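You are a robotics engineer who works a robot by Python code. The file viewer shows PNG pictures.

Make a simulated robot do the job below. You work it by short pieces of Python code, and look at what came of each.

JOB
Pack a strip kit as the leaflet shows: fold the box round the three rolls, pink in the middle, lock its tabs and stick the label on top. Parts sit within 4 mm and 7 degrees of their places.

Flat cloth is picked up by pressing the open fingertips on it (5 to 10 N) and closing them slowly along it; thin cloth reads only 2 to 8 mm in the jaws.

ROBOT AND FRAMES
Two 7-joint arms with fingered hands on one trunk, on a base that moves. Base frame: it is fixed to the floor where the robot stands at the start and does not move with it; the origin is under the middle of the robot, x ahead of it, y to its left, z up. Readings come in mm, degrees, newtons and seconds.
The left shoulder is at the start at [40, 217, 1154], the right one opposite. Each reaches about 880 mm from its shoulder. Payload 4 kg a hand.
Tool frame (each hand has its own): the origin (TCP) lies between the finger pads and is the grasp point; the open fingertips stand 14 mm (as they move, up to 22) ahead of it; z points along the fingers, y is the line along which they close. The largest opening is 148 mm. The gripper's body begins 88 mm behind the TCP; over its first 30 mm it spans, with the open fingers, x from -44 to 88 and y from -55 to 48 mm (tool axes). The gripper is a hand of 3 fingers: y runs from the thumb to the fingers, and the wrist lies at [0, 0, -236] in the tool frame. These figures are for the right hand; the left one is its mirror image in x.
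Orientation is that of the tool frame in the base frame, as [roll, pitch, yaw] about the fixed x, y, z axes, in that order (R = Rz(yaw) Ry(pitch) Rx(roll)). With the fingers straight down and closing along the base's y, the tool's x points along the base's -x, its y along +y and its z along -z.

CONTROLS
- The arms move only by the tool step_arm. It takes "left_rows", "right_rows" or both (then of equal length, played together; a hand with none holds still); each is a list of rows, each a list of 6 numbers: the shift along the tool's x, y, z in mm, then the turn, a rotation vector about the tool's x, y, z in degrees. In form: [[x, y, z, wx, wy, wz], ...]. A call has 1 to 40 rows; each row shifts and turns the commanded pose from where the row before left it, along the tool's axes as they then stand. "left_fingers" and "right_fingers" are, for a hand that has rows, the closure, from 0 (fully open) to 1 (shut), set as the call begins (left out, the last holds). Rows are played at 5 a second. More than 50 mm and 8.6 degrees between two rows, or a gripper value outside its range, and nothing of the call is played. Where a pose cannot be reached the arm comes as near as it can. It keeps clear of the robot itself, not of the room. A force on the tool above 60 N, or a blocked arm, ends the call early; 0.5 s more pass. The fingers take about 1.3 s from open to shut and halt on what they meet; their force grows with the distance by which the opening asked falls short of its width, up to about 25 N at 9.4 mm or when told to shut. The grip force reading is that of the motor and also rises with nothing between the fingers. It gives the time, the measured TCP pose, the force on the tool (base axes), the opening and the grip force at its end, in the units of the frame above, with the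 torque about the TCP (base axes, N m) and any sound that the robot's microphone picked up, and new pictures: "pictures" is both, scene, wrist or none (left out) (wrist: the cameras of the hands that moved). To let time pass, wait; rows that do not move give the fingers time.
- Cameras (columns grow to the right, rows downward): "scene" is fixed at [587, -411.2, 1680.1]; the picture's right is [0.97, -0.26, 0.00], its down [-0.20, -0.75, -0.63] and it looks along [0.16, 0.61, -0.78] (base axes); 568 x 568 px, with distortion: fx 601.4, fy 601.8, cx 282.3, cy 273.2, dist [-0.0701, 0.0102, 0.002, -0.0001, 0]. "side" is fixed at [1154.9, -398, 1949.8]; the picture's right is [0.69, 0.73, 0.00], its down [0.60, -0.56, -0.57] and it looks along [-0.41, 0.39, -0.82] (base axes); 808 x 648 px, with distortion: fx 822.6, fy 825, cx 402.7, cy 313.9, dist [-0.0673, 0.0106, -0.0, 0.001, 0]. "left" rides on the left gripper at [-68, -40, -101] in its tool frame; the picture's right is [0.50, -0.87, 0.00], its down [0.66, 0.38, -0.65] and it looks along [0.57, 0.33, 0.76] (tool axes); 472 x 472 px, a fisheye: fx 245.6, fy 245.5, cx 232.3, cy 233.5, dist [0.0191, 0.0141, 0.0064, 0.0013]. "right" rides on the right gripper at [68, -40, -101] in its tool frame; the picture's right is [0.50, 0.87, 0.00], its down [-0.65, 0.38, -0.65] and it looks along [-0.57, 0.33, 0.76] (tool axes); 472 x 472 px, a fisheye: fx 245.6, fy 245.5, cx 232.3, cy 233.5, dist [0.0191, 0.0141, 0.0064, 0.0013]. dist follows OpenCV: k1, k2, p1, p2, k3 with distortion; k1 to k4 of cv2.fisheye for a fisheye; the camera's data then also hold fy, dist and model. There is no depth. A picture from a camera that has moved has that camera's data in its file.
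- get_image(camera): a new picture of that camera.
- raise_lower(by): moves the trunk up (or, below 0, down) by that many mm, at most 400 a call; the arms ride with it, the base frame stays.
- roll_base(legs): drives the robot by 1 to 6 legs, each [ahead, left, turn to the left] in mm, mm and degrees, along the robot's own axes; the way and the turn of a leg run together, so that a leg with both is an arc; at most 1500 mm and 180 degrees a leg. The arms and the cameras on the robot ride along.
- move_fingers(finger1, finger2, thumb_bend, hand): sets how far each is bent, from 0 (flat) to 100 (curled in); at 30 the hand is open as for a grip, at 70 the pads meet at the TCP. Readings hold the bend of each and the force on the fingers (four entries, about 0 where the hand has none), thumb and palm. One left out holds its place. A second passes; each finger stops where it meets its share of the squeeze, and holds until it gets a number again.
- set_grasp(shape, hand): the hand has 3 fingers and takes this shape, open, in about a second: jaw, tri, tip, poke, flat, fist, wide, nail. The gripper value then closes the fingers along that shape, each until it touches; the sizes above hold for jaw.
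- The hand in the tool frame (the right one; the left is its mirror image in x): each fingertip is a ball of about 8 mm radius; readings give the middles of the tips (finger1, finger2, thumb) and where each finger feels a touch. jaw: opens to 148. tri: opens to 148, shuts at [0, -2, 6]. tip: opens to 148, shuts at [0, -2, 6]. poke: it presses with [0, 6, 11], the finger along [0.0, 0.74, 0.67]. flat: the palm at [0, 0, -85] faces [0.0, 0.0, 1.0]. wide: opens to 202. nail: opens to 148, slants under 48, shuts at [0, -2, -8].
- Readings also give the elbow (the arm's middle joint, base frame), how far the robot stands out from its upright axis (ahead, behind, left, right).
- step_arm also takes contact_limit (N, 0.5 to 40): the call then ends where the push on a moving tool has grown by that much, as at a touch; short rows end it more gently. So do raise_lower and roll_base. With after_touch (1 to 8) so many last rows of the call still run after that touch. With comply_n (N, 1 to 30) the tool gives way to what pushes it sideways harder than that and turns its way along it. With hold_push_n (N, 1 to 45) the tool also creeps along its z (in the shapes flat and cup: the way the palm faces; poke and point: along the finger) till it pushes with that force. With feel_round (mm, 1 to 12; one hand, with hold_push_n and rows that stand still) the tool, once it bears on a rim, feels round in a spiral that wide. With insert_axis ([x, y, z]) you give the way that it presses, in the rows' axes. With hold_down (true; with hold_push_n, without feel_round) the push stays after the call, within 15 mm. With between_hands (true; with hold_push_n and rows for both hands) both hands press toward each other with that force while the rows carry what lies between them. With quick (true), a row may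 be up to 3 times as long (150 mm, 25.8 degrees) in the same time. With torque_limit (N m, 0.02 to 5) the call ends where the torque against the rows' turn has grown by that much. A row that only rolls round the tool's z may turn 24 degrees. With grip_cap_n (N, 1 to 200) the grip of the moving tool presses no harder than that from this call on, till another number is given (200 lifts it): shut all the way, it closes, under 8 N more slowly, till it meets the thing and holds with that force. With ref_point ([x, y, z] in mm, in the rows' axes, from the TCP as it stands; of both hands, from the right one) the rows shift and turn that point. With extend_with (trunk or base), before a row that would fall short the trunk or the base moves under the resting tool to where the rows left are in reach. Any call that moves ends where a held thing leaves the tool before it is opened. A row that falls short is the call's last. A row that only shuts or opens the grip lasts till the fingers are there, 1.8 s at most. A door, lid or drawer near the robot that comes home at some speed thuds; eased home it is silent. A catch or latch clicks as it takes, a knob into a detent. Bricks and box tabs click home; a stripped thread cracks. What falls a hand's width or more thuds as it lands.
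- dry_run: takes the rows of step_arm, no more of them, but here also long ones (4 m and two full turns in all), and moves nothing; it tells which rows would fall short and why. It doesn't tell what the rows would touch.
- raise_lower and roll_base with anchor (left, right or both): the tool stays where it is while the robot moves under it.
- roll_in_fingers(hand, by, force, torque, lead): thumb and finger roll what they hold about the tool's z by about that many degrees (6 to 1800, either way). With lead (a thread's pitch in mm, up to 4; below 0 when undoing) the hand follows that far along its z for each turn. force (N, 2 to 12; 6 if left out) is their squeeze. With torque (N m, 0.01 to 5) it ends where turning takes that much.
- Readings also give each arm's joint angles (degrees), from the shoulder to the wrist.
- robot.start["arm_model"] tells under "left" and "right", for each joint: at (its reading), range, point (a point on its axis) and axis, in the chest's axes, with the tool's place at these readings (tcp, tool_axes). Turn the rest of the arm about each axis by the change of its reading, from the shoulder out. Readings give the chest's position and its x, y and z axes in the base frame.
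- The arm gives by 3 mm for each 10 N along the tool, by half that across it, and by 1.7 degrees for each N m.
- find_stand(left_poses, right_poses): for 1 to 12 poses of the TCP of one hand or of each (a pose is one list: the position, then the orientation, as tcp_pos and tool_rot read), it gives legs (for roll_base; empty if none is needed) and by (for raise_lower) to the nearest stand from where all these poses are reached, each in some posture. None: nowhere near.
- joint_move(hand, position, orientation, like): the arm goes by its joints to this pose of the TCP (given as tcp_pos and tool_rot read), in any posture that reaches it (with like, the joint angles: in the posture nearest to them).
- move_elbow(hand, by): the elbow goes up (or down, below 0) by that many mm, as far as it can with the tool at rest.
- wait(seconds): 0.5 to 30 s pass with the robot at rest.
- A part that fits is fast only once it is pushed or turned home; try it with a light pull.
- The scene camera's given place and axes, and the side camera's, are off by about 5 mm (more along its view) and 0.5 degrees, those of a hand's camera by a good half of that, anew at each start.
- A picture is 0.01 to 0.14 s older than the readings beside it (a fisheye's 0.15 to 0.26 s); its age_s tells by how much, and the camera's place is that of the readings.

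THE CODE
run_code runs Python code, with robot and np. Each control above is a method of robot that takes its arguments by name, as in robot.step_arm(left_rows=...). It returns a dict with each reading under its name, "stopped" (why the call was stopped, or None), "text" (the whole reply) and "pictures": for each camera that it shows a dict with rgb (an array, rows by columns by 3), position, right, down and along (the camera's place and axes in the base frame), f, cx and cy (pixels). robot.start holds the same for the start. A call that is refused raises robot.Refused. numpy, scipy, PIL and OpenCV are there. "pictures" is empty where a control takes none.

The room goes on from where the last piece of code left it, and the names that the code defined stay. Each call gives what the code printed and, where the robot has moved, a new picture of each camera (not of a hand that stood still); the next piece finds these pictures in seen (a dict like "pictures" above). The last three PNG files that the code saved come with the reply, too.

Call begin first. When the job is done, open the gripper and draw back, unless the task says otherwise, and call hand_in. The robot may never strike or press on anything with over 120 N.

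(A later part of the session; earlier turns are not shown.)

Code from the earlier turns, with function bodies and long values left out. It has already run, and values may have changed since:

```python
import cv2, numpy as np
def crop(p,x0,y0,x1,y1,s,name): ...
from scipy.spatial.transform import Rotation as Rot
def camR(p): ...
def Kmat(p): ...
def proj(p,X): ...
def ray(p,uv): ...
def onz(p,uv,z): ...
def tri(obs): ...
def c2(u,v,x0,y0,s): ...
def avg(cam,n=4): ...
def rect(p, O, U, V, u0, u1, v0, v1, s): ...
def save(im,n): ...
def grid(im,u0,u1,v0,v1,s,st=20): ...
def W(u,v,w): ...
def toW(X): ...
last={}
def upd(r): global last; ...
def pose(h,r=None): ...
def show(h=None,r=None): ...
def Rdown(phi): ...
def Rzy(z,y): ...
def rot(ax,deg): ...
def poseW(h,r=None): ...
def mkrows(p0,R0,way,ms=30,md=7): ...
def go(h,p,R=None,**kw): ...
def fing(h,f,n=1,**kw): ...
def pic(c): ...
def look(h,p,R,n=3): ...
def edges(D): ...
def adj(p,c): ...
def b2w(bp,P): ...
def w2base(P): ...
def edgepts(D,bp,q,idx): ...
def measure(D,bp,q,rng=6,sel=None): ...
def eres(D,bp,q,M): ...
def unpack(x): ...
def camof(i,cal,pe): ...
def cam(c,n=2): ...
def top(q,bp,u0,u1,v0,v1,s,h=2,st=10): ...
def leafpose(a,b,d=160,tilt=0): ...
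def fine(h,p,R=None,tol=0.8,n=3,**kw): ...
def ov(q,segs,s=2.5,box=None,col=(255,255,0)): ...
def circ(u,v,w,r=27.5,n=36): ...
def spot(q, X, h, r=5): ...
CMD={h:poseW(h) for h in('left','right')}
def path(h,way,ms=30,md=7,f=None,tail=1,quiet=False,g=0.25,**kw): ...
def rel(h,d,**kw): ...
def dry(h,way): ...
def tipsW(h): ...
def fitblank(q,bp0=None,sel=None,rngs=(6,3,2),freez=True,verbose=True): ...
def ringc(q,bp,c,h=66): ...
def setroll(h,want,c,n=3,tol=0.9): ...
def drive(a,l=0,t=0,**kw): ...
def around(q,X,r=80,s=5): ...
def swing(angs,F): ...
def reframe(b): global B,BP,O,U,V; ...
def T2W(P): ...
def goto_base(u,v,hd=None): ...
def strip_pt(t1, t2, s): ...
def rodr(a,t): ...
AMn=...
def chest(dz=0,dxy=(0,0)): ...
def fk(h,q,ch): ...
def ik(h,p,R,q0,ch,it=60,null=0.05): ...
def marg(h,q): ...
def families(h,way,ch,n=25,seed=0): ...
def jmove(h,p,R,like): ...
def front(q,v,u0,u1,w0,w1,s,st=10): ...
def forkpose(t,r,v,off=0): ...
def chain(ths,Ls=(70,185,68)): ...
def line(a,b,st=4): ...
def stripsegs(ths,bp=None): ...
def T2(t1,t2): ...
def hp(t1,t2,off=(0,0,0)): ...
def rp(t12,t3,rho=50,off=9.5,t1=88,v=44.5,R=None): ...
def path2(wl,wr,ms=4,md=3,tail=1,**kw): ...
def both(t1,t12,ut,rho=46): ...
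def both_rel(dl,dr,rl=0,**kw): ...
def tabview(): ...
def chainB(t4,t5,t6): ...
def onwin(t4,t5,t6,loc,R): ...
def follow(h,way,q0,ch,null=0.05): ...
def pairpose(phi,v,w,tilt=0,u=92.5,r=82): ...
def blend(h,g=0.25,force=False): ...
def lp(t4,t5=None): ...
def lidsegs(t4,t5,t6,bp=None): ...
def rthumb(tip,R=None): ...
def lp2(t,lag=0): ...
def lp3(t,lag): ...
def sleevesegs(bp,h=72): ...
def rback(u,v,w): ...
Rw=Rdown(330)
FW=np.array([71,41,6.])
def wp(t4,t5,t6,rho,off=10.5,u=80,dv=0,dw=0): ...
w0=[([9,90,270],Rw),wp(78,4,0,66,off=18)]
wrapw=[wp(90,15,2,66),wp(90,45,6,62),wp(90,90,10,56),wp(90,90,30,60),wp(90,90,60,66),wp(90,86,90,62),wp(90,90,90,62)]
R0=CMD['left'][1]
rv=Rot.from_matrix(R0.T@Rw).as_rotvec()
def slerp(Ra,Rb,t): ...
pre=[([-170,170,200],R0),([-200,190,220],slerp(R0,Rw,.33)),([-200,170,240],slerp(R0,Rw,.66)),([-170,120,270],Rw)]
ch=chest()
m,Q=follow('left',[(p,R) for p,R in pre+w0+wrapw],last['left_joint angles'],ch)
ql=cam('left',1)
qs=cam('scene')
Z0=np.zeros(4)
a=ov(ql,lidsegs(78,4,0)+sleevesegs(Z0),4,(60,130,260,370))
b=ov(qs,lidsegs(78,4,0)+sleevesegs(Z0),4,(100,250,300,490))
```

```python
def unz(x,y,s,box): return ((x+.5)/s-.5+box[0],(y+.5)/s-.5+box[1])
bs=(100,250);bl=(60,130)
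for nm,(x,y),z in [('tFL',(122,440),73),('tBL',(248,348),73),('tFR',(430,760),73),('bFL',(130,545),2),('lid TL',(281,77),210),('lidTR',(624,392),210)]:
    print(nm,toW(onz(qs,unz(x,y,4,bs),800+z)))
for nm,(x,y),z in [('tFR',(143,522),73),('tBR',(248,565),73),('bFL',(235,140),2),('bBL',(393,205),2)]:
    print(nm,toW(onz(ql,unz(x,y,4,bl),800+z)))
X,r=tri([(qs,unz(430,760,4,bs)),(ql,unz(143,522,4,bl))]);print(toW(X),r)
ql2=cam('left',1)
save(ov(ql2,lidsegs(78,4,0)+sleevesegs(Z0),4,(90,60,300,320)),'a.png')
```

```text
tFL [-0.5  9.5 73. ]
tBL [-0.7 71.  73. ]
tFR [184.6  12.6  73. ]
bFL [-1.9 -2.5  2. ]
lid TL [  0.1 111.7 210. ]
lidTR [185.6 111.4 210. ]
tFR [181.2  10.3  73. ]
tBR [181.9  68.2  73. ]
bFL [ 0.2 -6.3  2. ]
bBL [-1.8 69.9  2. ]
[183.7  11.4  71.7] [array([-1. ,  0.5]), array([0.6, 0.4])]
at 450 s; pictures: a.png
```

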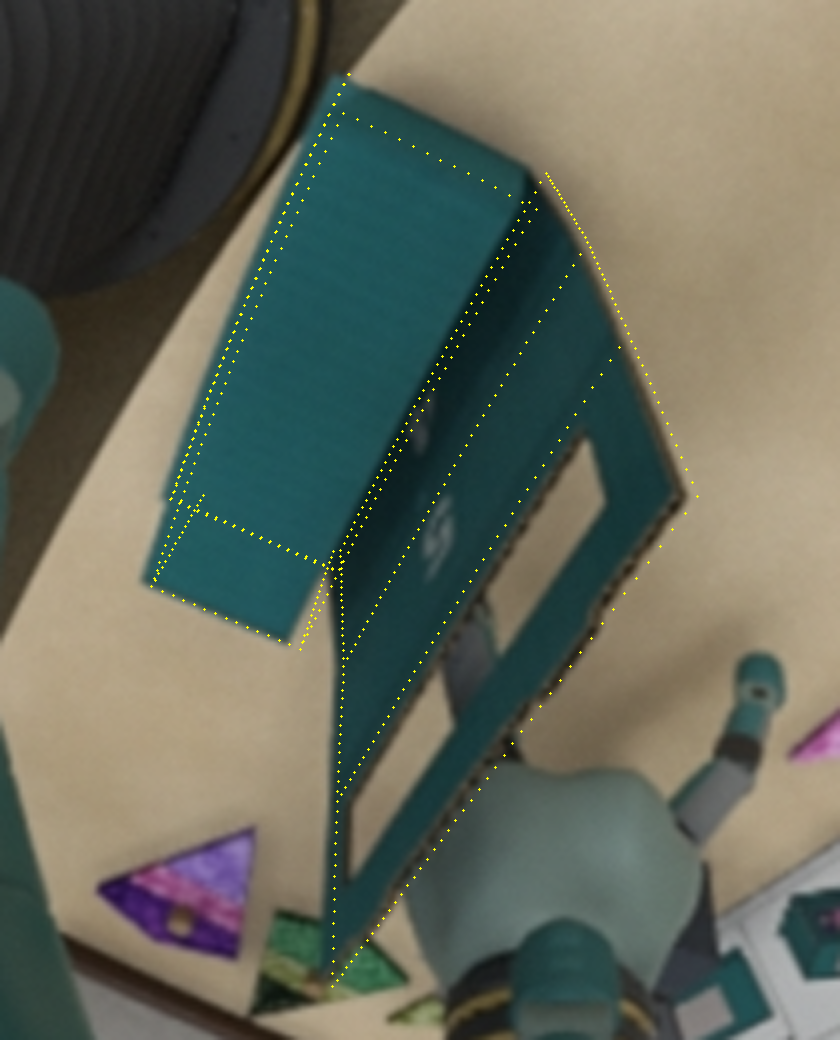

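```python
reframe([-0.5,-3.3,0.5])
print(tipsW('right'))
go('left',*wp(79,4,0,64,off=20,u=76),ms=8,contact_limit=2.5)
print(tipsW('left'))
def look(t4,t5,t6,bp=Z0,n='a.png'):
    ql=cam('left',1);qs=cam('scene',1);segs=lidsegs(t4,t5,t6,bp)+sleevesegs(bp)
    a=ov(ql,segs,2.5,(50,0,422,384));b=ov(qs,segs,4,(90,250,290,490))
    save(np.hstack([a,b]),n);return ql,qs
ql,qs=look(79,4,0)
```

```text
[[232.8 160.5  60.1]
 [103.3 102.5  59.4]
 [117.1 243.   59.1]]
t 452.7 stopped None
left W [  4.4  86.5 207.1] z [0.001, -0.002, -1.0] y [0.867, -0.499, 0.002] F [ 1.2 -1.3 -0.3] w 147.9 gf 0.0 ff [0.0, 0.0, 0.1, 0.0, 0.0, 0.0]
[[  4.6   3.7 201.2]
 [ 75.3 127.1 200. ]
 [-67.  127.1 201.2]]
at 453 s; pictures: scene, left, side, a.png
```

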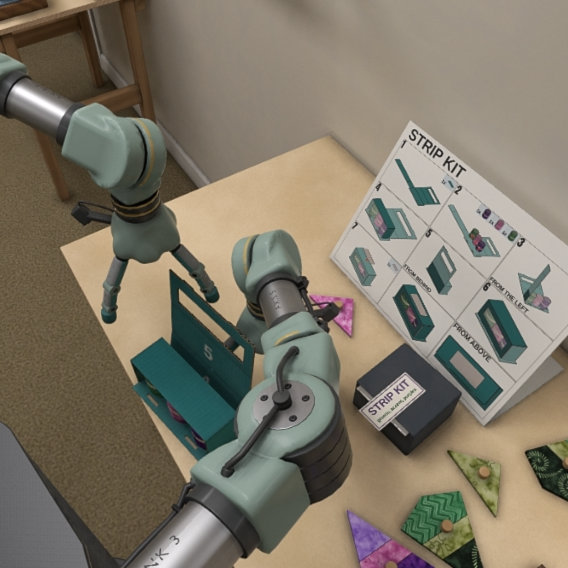

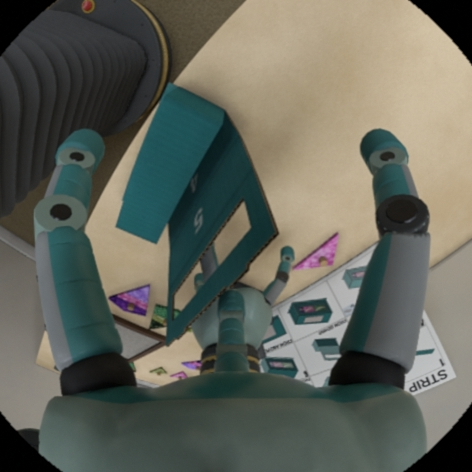

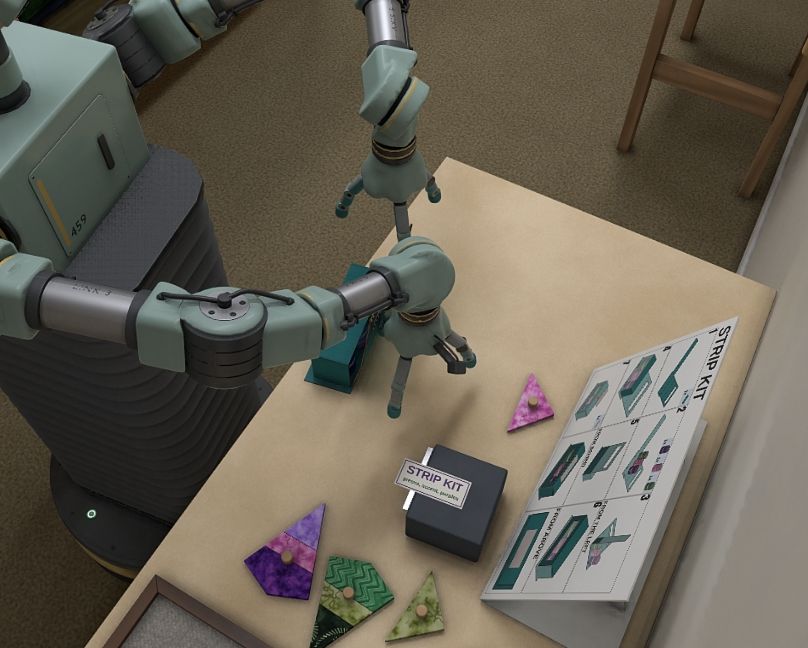

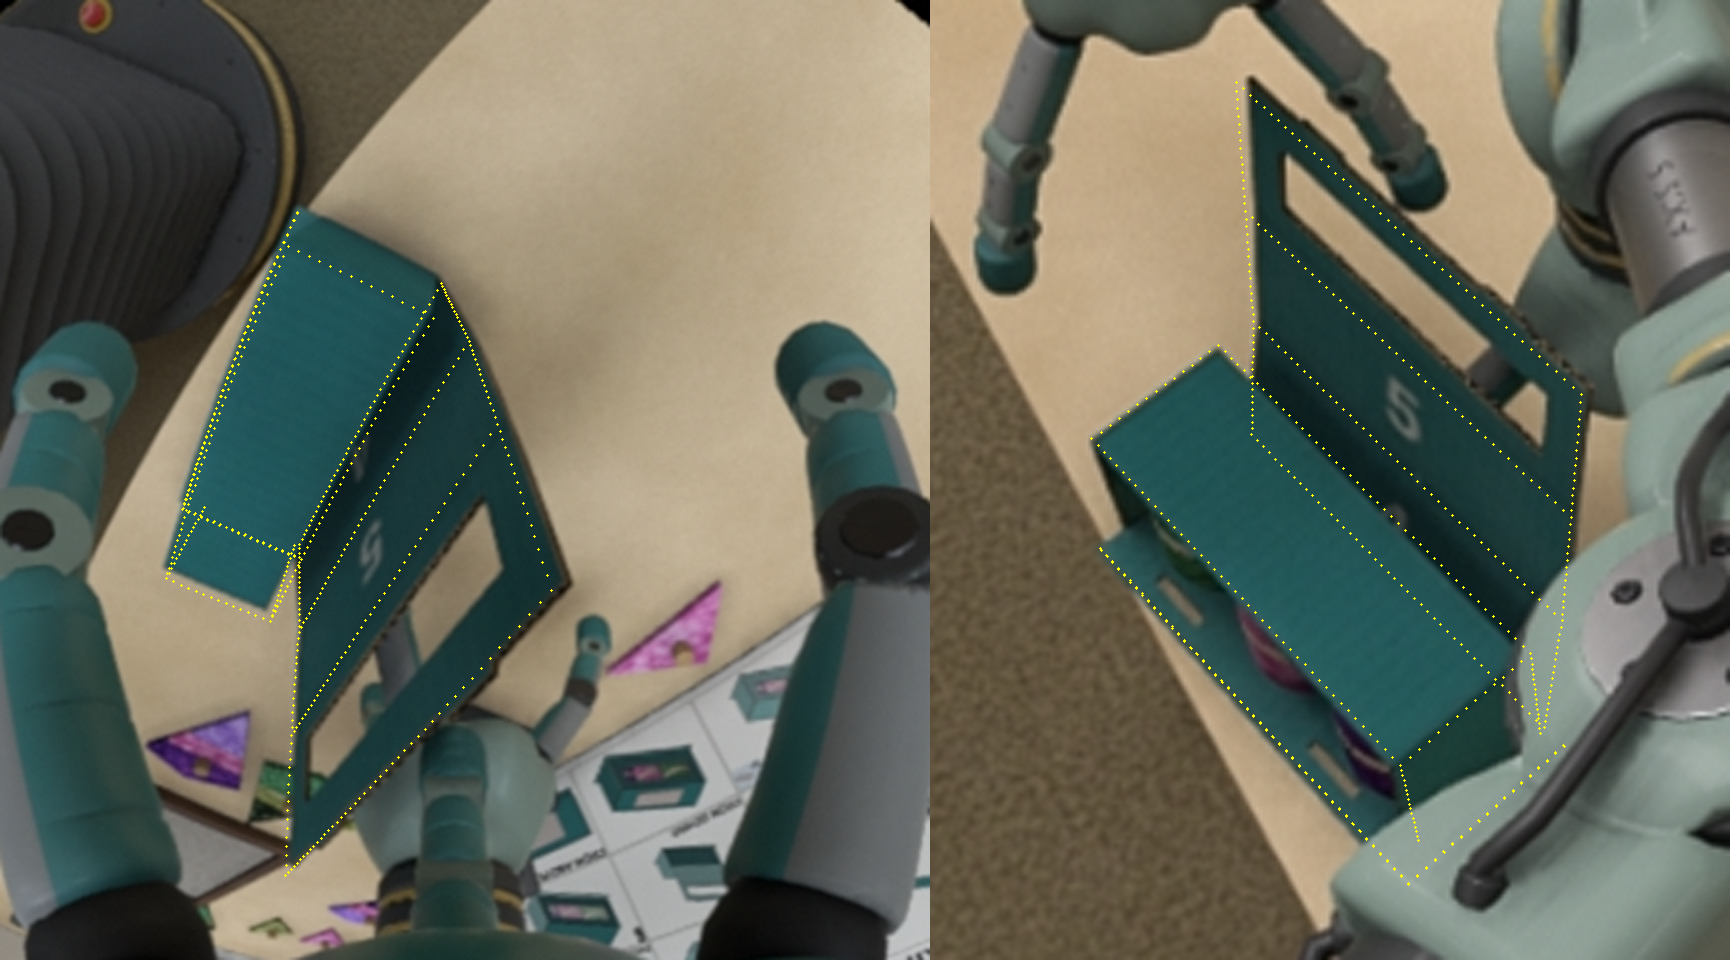

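```python
path('left',[wp(78,4,0,64,u=77),wp(78,12,5,63,u=78),wp(79,20,9,62,u=79)],ms=5,contact_limit=3)
print(tipsW('left'))
ql,qs=look(79,20,9)
```

```text
t 455.7 stopped None
left W [  7.6  31.3 207.2] z [0.001, -0.002, -1.0] y [0.868, -0.497, 0.002] F [ 0.4 -0.1 -0.7] w 147.6 gf 0.0 ff [0.1, 0.6, 0.1, 0.0, 0.0, 0.0]
[[  8.  -51.4 201.3]
 [ 78.5  72.  200.1]
 [-63.9  71.8 201.3]]
at 456 s; pictures: scene, left, side, a.png
```

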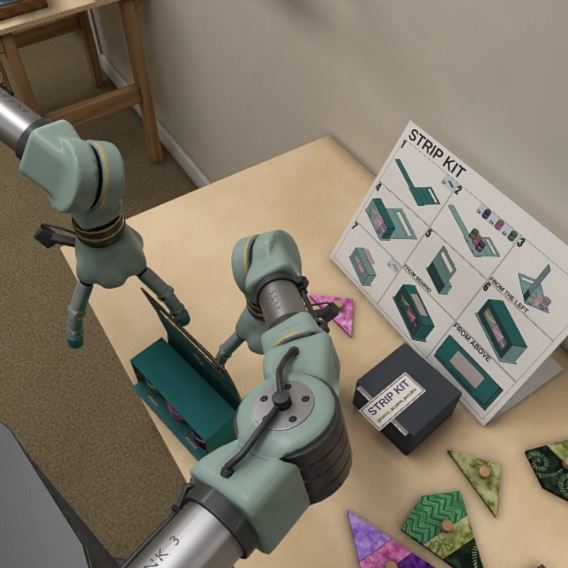

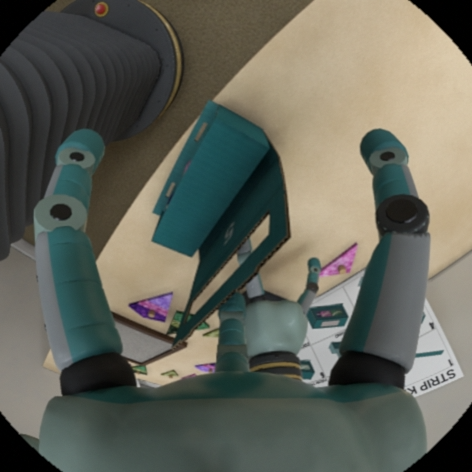

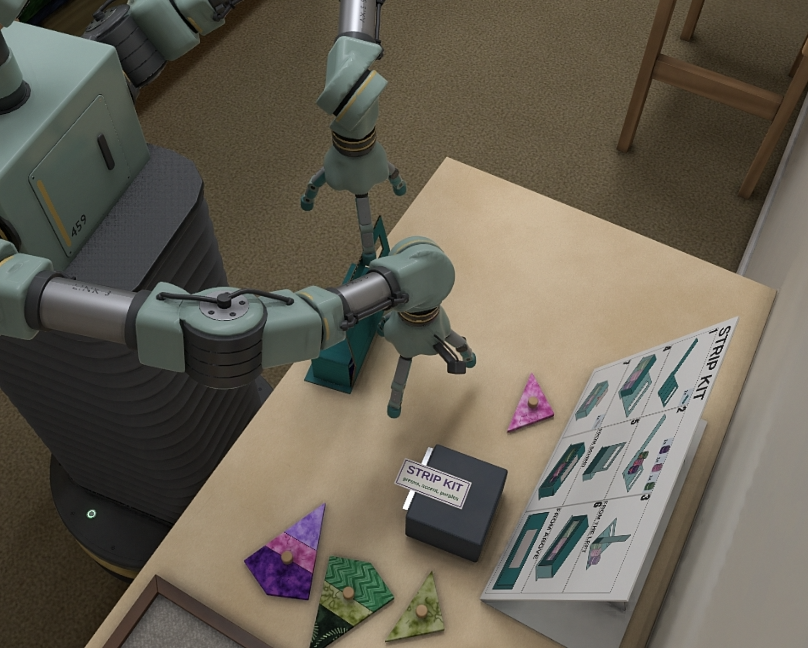

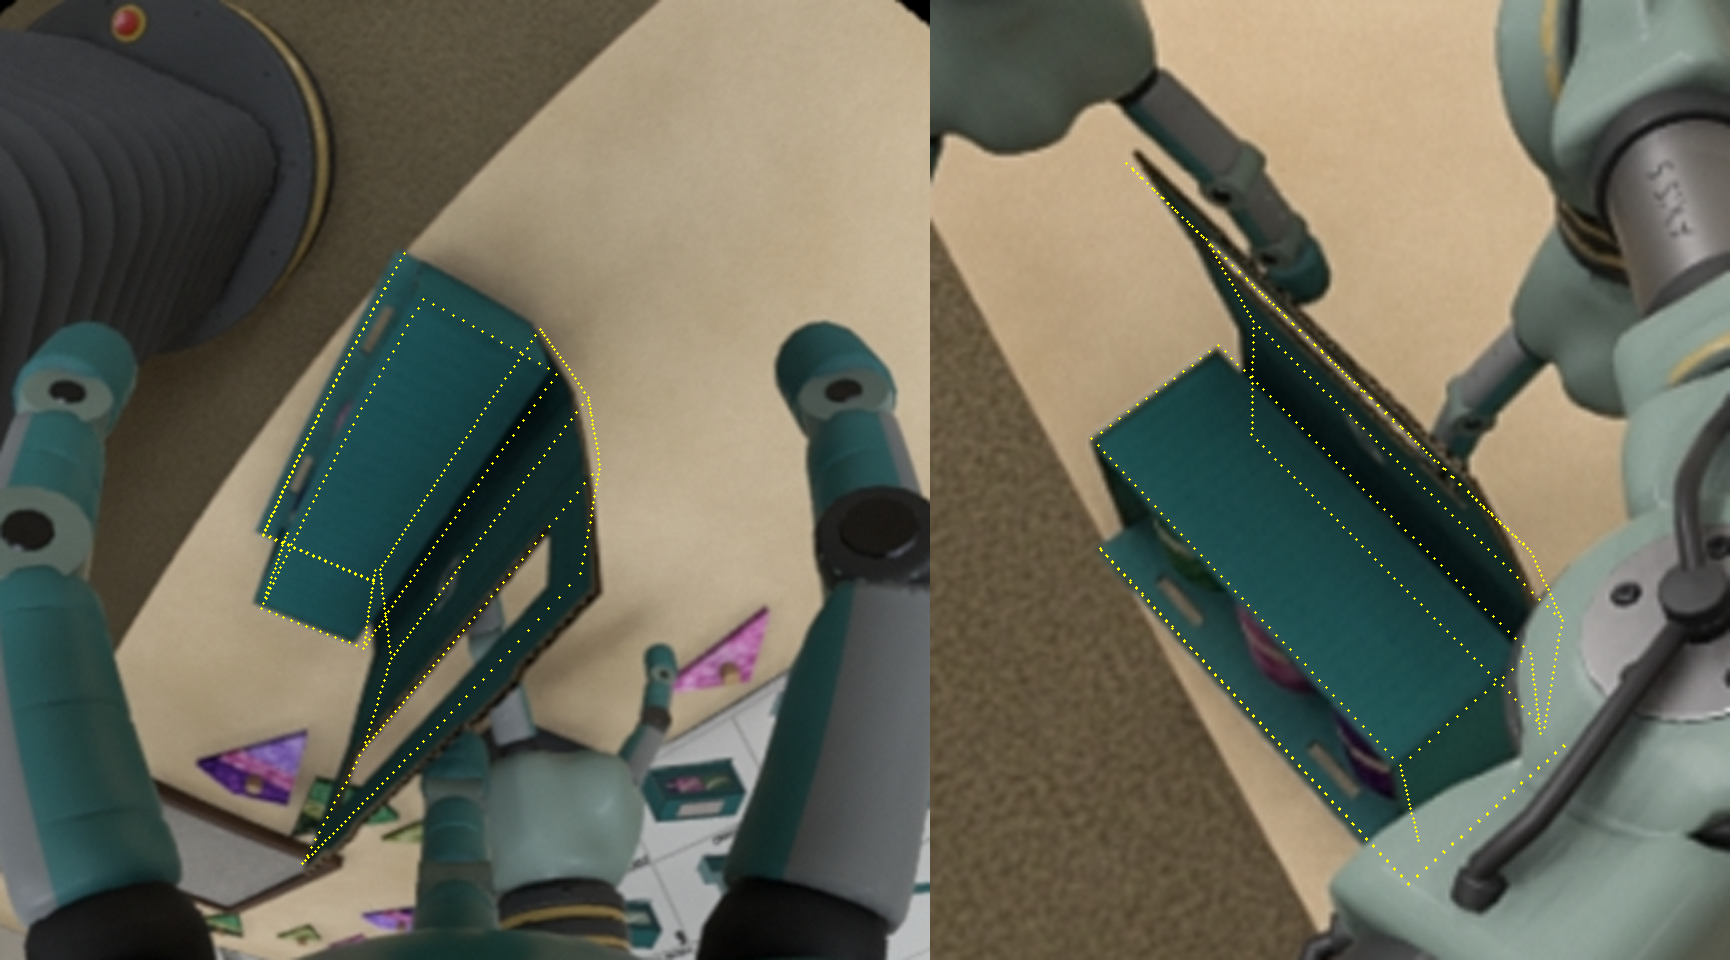

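```python
X,r=tri([(qs,unz(1135-930,150,4,(90,250))),(ql,unz(600,592,2.5,(50,0)))]);print(toW(X),r)
for t in [(83,15,4),(84,14,5),(82,16,5)]: print(t,chainB(*t)[-1],wp(*t,60)[0]+Rw@FW)
path('left',[wp(86,18,5,61,u=80),wp(90,22,7,61,u=82),wp(90,30,9,60,u=84)],ms=5,contact_limit=3)
print(tipsW('left'))
ql,qs=look(90,30,9)
```

```text
[ -0.   64.6 210.8] [array([ 0. , -0.1]), array([-0.2, -0.1])]
(83, 15, 4) [  0.   63.2 210. ] [ 80.   75.8 201.5]
(84, 14, 5) [  0.   60.8 209.9] [ 80.   73.5 201.6]
(82, 16, 5) [  0.   63.3 209.6] [ 80.   76.  201.3]
t 459.2 stopped None
left W [ 11.2 -25.7 193.4] z [0.002, -0.001, -1.0] y [0.867, -0.499, 0.002] F [-0.4  1.   0.6] w 147.8 gf 0.1 ff [0.0, 0.9, 0.0, 0.0, 0.2, 0.0]
[[  11.4 -108.4  187.4]
 [  82.1   14.9  186.5]
 [ -60.2   14.9  187.5]]
at 459 s; pictures: scene, left, side, a.png
```

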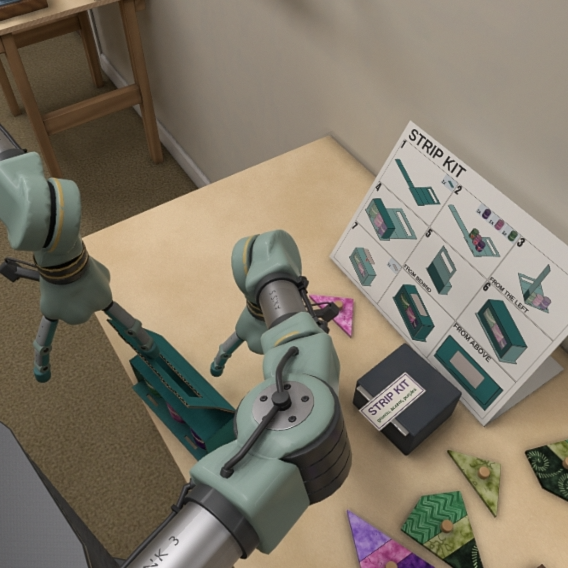

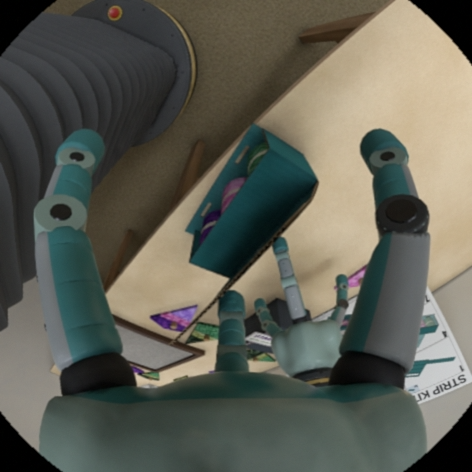

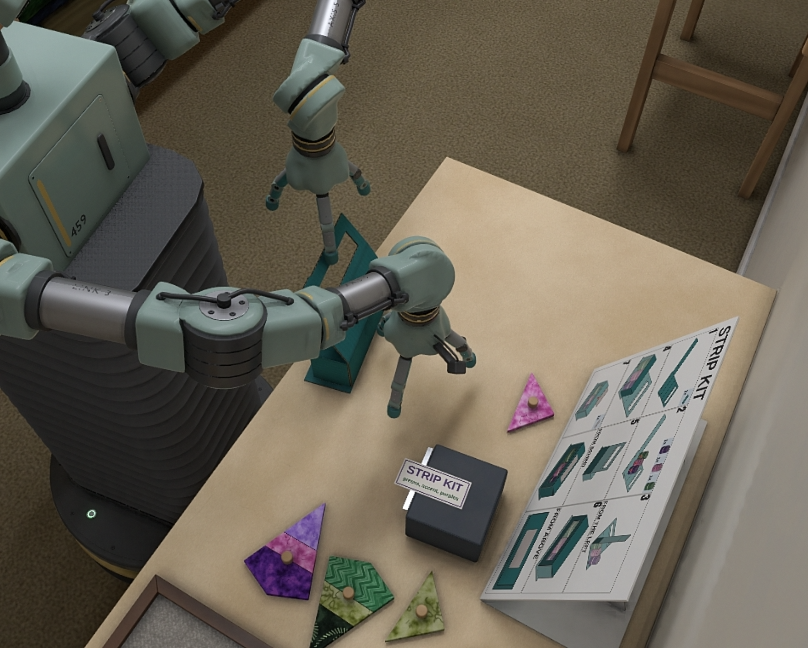

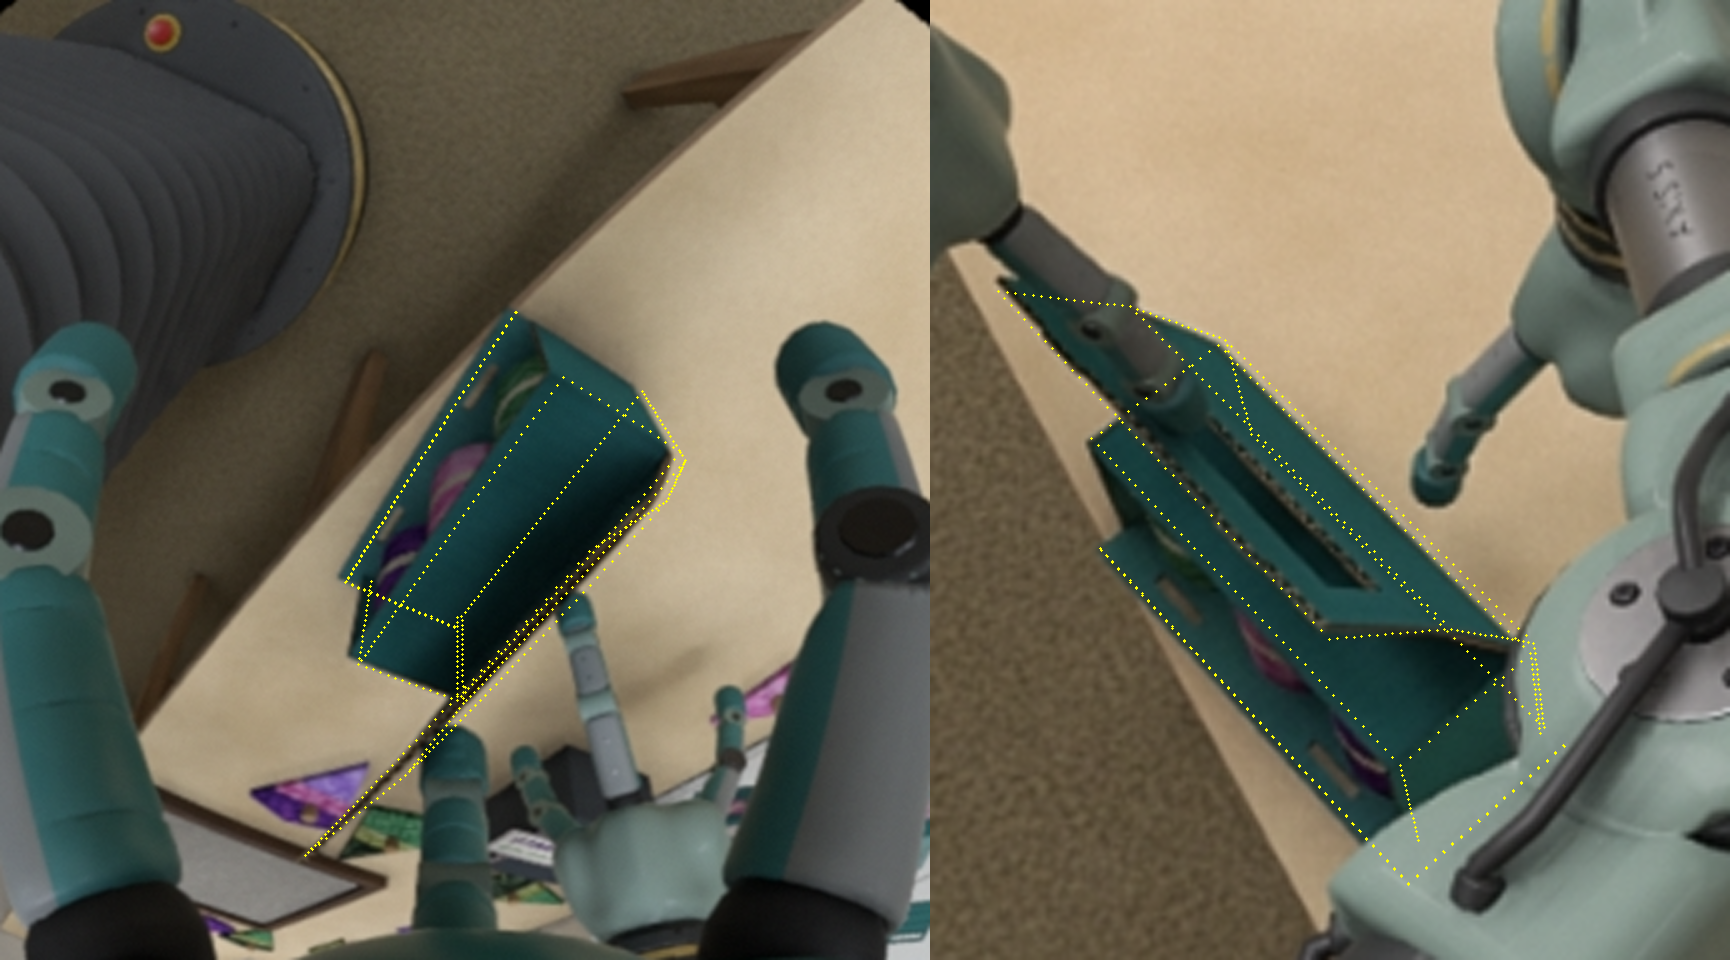

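```python
qd=cam('side',1)
X,r=tri([(qs,unz(1003-930,279,4,(90,250))),(qd,(342.5,213))]);print(toW(X),r)
for t in [(91,27,8),(91,28,6),(91.5,27,7)]: print(t,chainB(*t)[-1],wp(*t,60)[0]+Rw@FW)
path('left',[wp(91,38,9,61,u=86),wp(91,46,10,62,u=88),wp(91,54,10,62,u=90)],ms=5,contact_limit=3)
print(tipsW('left'))
ql,qs=look(91,54,10)
```

```text
[ -1.4   3.6 191.4] [array([-0.3, -0.4]), array([-0.1,  0.5])]
(91, 27, 8) [  0.    3.8 191.3] [ 80.   18.8 188.6]
(91, 28, 6) [  0.    3.8 191.5] [ 80.   18.7 188.5]
(91.5, 27, 7) [  0.    3.2 191.4] [ 80.   18.1 188.5]
t 462.4 stopped None
left W [ 18.9 -71.6 155.3] z [0.001, -0.002, -1.0] y [0.867, -0.499, 0.002] F [-0.6  0.9  0.4] w 147.4 gf 0.1 ff [0.0, 0.8, 0.1, 0.1, 0.0, 0.0]
[[  19.1 -154.3  149.4]
 [  90.4  -30.8  150.1]
 [ -52.6  -31.   149.4]]
at 462 s; pictures: scene, left, side, a.png
```

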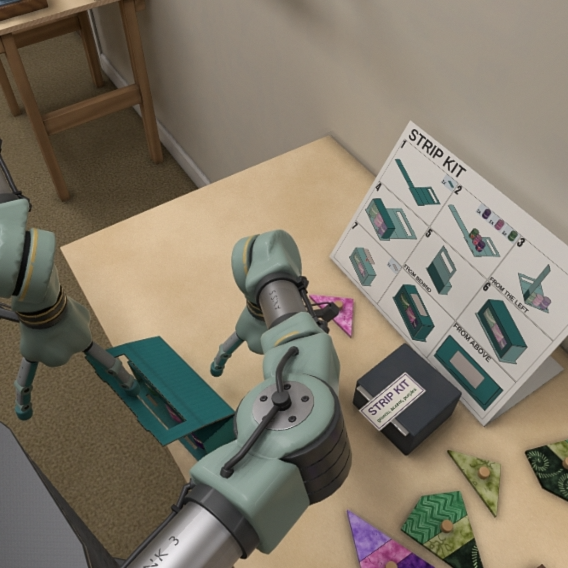

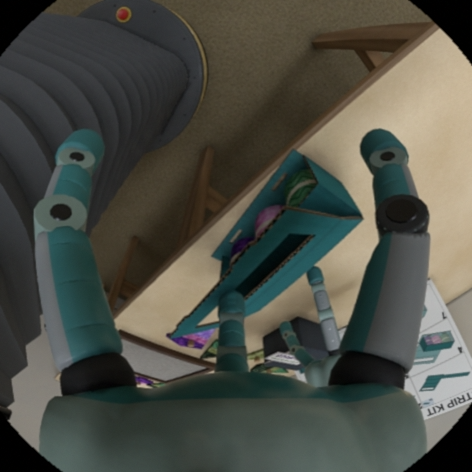

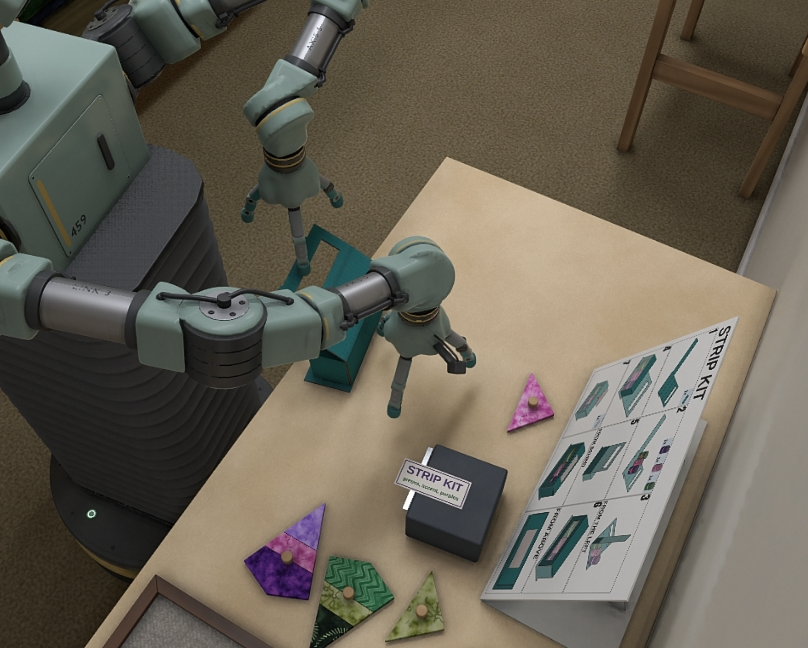

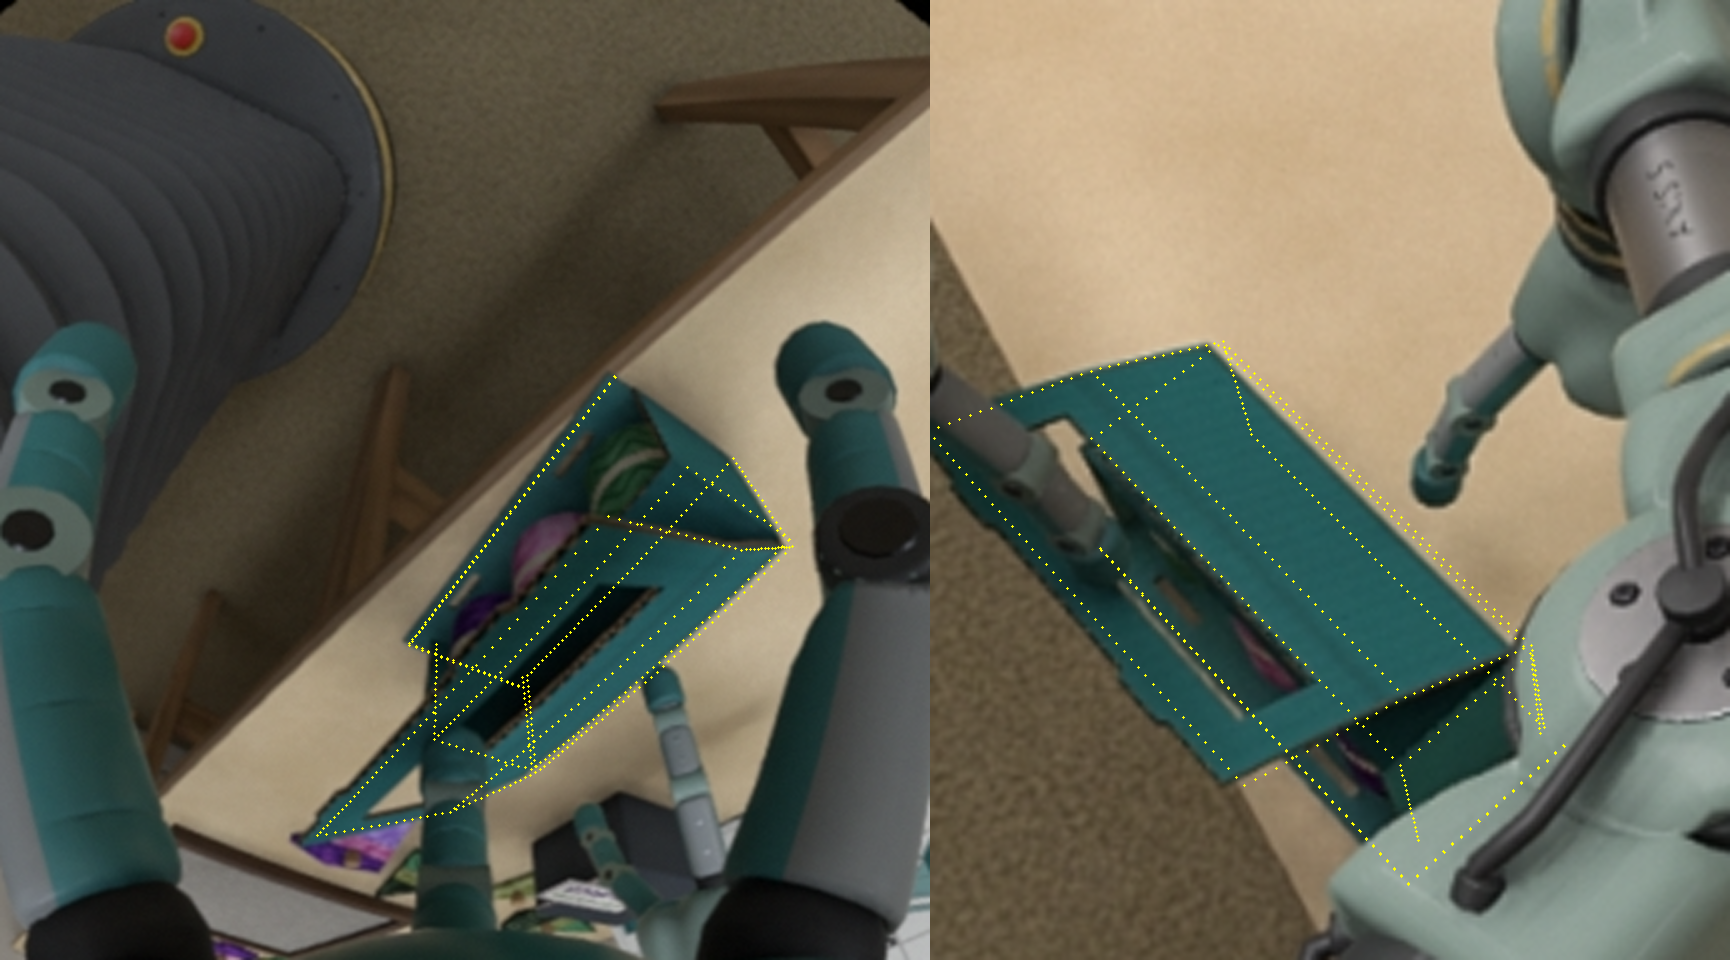

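```python
go('right',*rback(95,89,60),ms=4,contact_limit=2)
print(tipsW('right')[1])
way=[wp(92,62,10,63,u=91),wp(92,70,10,63,u=92),wp(92,78,10,63,u=92)]
print(dry('left',way+[wp(92,86,12,63,u=92),wp(92,88,25,63,u=92),wp(92,88,45,63,u=92),wp(92,88,70,63,u=92),wp(91,89,90,63,u=92)]))
path('left',way,ms=5,contact_limit=3)
print(tipsW('left'),last['left_joint angles'])
ql,qs=look(92,78,10)
```

```text
t 463.6 stopped None
right W [144.9 156.9  65.5] z [0.002, -0.005, -1.0] y [0.424, -0.906, 0.005] F [-0.6  0.3  0.3] w 146.9 gf 0.1 ff [0.0, 0.0, 0.0, 0.0, 0.1, 0.1]
[97.8 90.  59.1]
left hand would fall short: row 1, 2 (row 1: joint 4 at its end (1 is at the shoulder); short by 7.0 mm and 0.0 degrees; another posture of the arm reaches the last pose; with extend_with the robot looks for a place from which the rows are in reach)
t 464.8 stopped None
left W [ 20.1 -80.8 141. ] z [0.001, -0.002, -1.0] y [0.867, -0.499, 0.002] F [-0.7  0.5  0.9] w 148.1 gf 0.0 ff [0.1, 0.6, 0.0, 0.1, 0.0, 0.0]
  >> left hand out of reach, approached as far as the arm can: row 5 (row 5: joint 4 at its end (1 is at the shoulder); short by 5.0 mm and 0.0 degrees)
Traceback (most recent call last):
  File "code87", line 5, in <module>
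    path('left',way,ms=5,contact_limit=3)
    ~~~~^^^^^^^^^^^^^^^^^^^^^^^^^^^^^^^^^
  File "code18", line 23, in path
    else: blend(h,g)
          ~~~~~^^^^^
  File "code64", line 6, in blend
    CMD[h]=(pm,Rm);show(h);raise RuntimeError(f'pose differs {h} {pm-p} {np.degrees(rv)}')
                           ^^^^^^^^^^^^^^^^^^^^^^^^^^^^^^^^^^^^^^^^^^^^^^^^^^^^^^^^^^^^^^^
RuntimeError: pose differs left [-0.9 13.7 38.5] [-0.1 -0.1 -0.1]
at 465 s; pictures: scene, right, left, side
```

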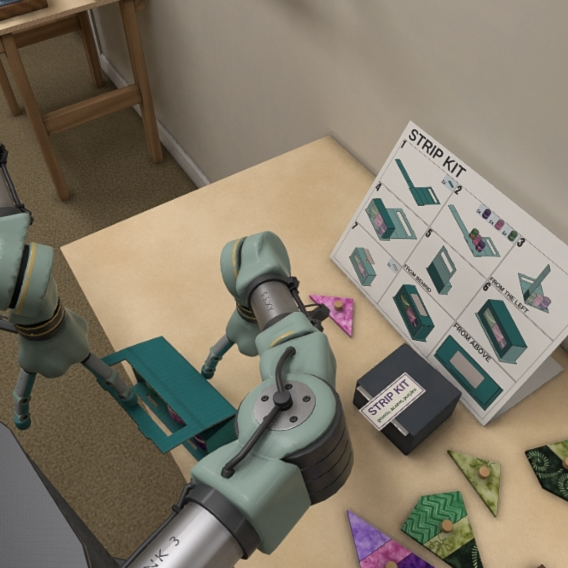

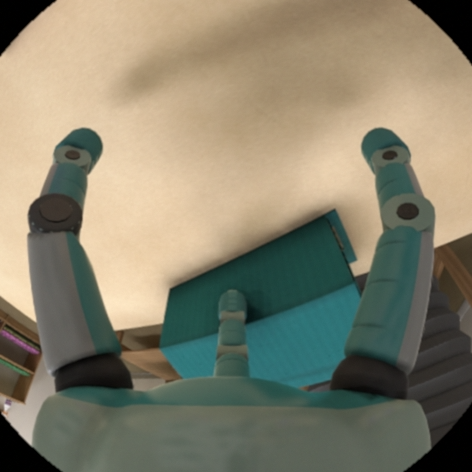

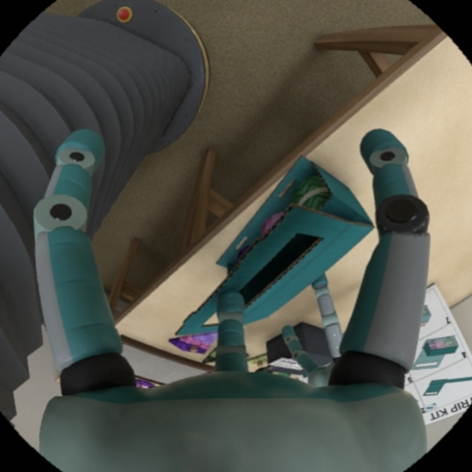

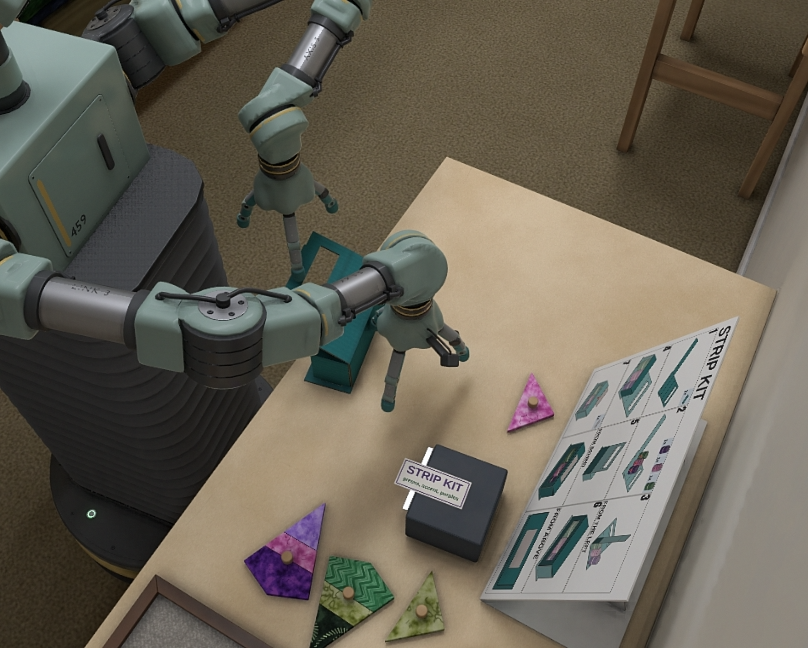

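```python
def wq(t4,t5,t6,rho,psi,off=10.5,u=92,dv=0,dw=0):
    tip,_=onwin(t4,t5,t6,[u,rho,-off],np.eye(3));R=Rdown(300+psi);return tip+np.array([0,dv,dw])-R@FW,R
def tp(tip,psi): R=Rdown(300+psi);return np.array(tip,float)-R@FW,R
t0=CMD['left'][0]+CMD['left'][1]@FW;print(t0,tipsW('left')[1],wq(92,62,10,62,30)[0]+Rw@FW)
way0=[tp(t0,25),tp(t0,20),tp(t0,15),tp(t0,10)]
way=[wq(92,70,10,63,10),wq(92,78,10,63,10)]
rest=[wq(92,86,12,63,10),wq(92,88,25,63,15),wq(92,88,45,63,25),wq(92,88,70,63,30),wq(91,89,90,63,30)]
d=dry('left',way0+way+rest);print(d)
if d.startswith('every'):
    path('left',way0,ms=6,md=2,contact_limit=3);print(tipsW('left')[1])
    path('left',way,ms=5,contact_limit=3)
    print(tipsW('left'),last['left_joint angles'])
    ql,qs=look(92,78,10)
```

```text
[ 91.1 -39.7 134.9] [ 91.9 -39.8 135.1] [ 92.  -41.4 131. ]
every row is in reach
t 467.8 stopped None
left W [ 10.9 -52.3 142.2] z [0.002, -0.003, -1.0] y [0.639, -0.769, 0.003] F [-0.8  1.   0.5] w 147.7 gf 0.0 ff [0.0, 0.5, 0.1, 0.0, 0.0, 0.0]
[ 91.  -37.9 135.9]
t 470.2 stopped None
left W [ 11.4 -67.  102.7] z [0.002, -0.003, -1.0] y [0.639, -0.769, 0.003] F [-0.3 -0.1  0.8] w 147.7 gf 0.1 ff [0.0, 0.5, 0.0, 0.0, 0.0, 0.0]
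[[ -17.3 -144.6   96.7]
 [  91.5  -52.7   96.4]
 [ -41.4   -4.    96.6]] [107.1, 39.4, -125.6, 141.5, 100.0, -76.1, -15.6]
at 470 s; pictures: scene, left, side, a.png
```

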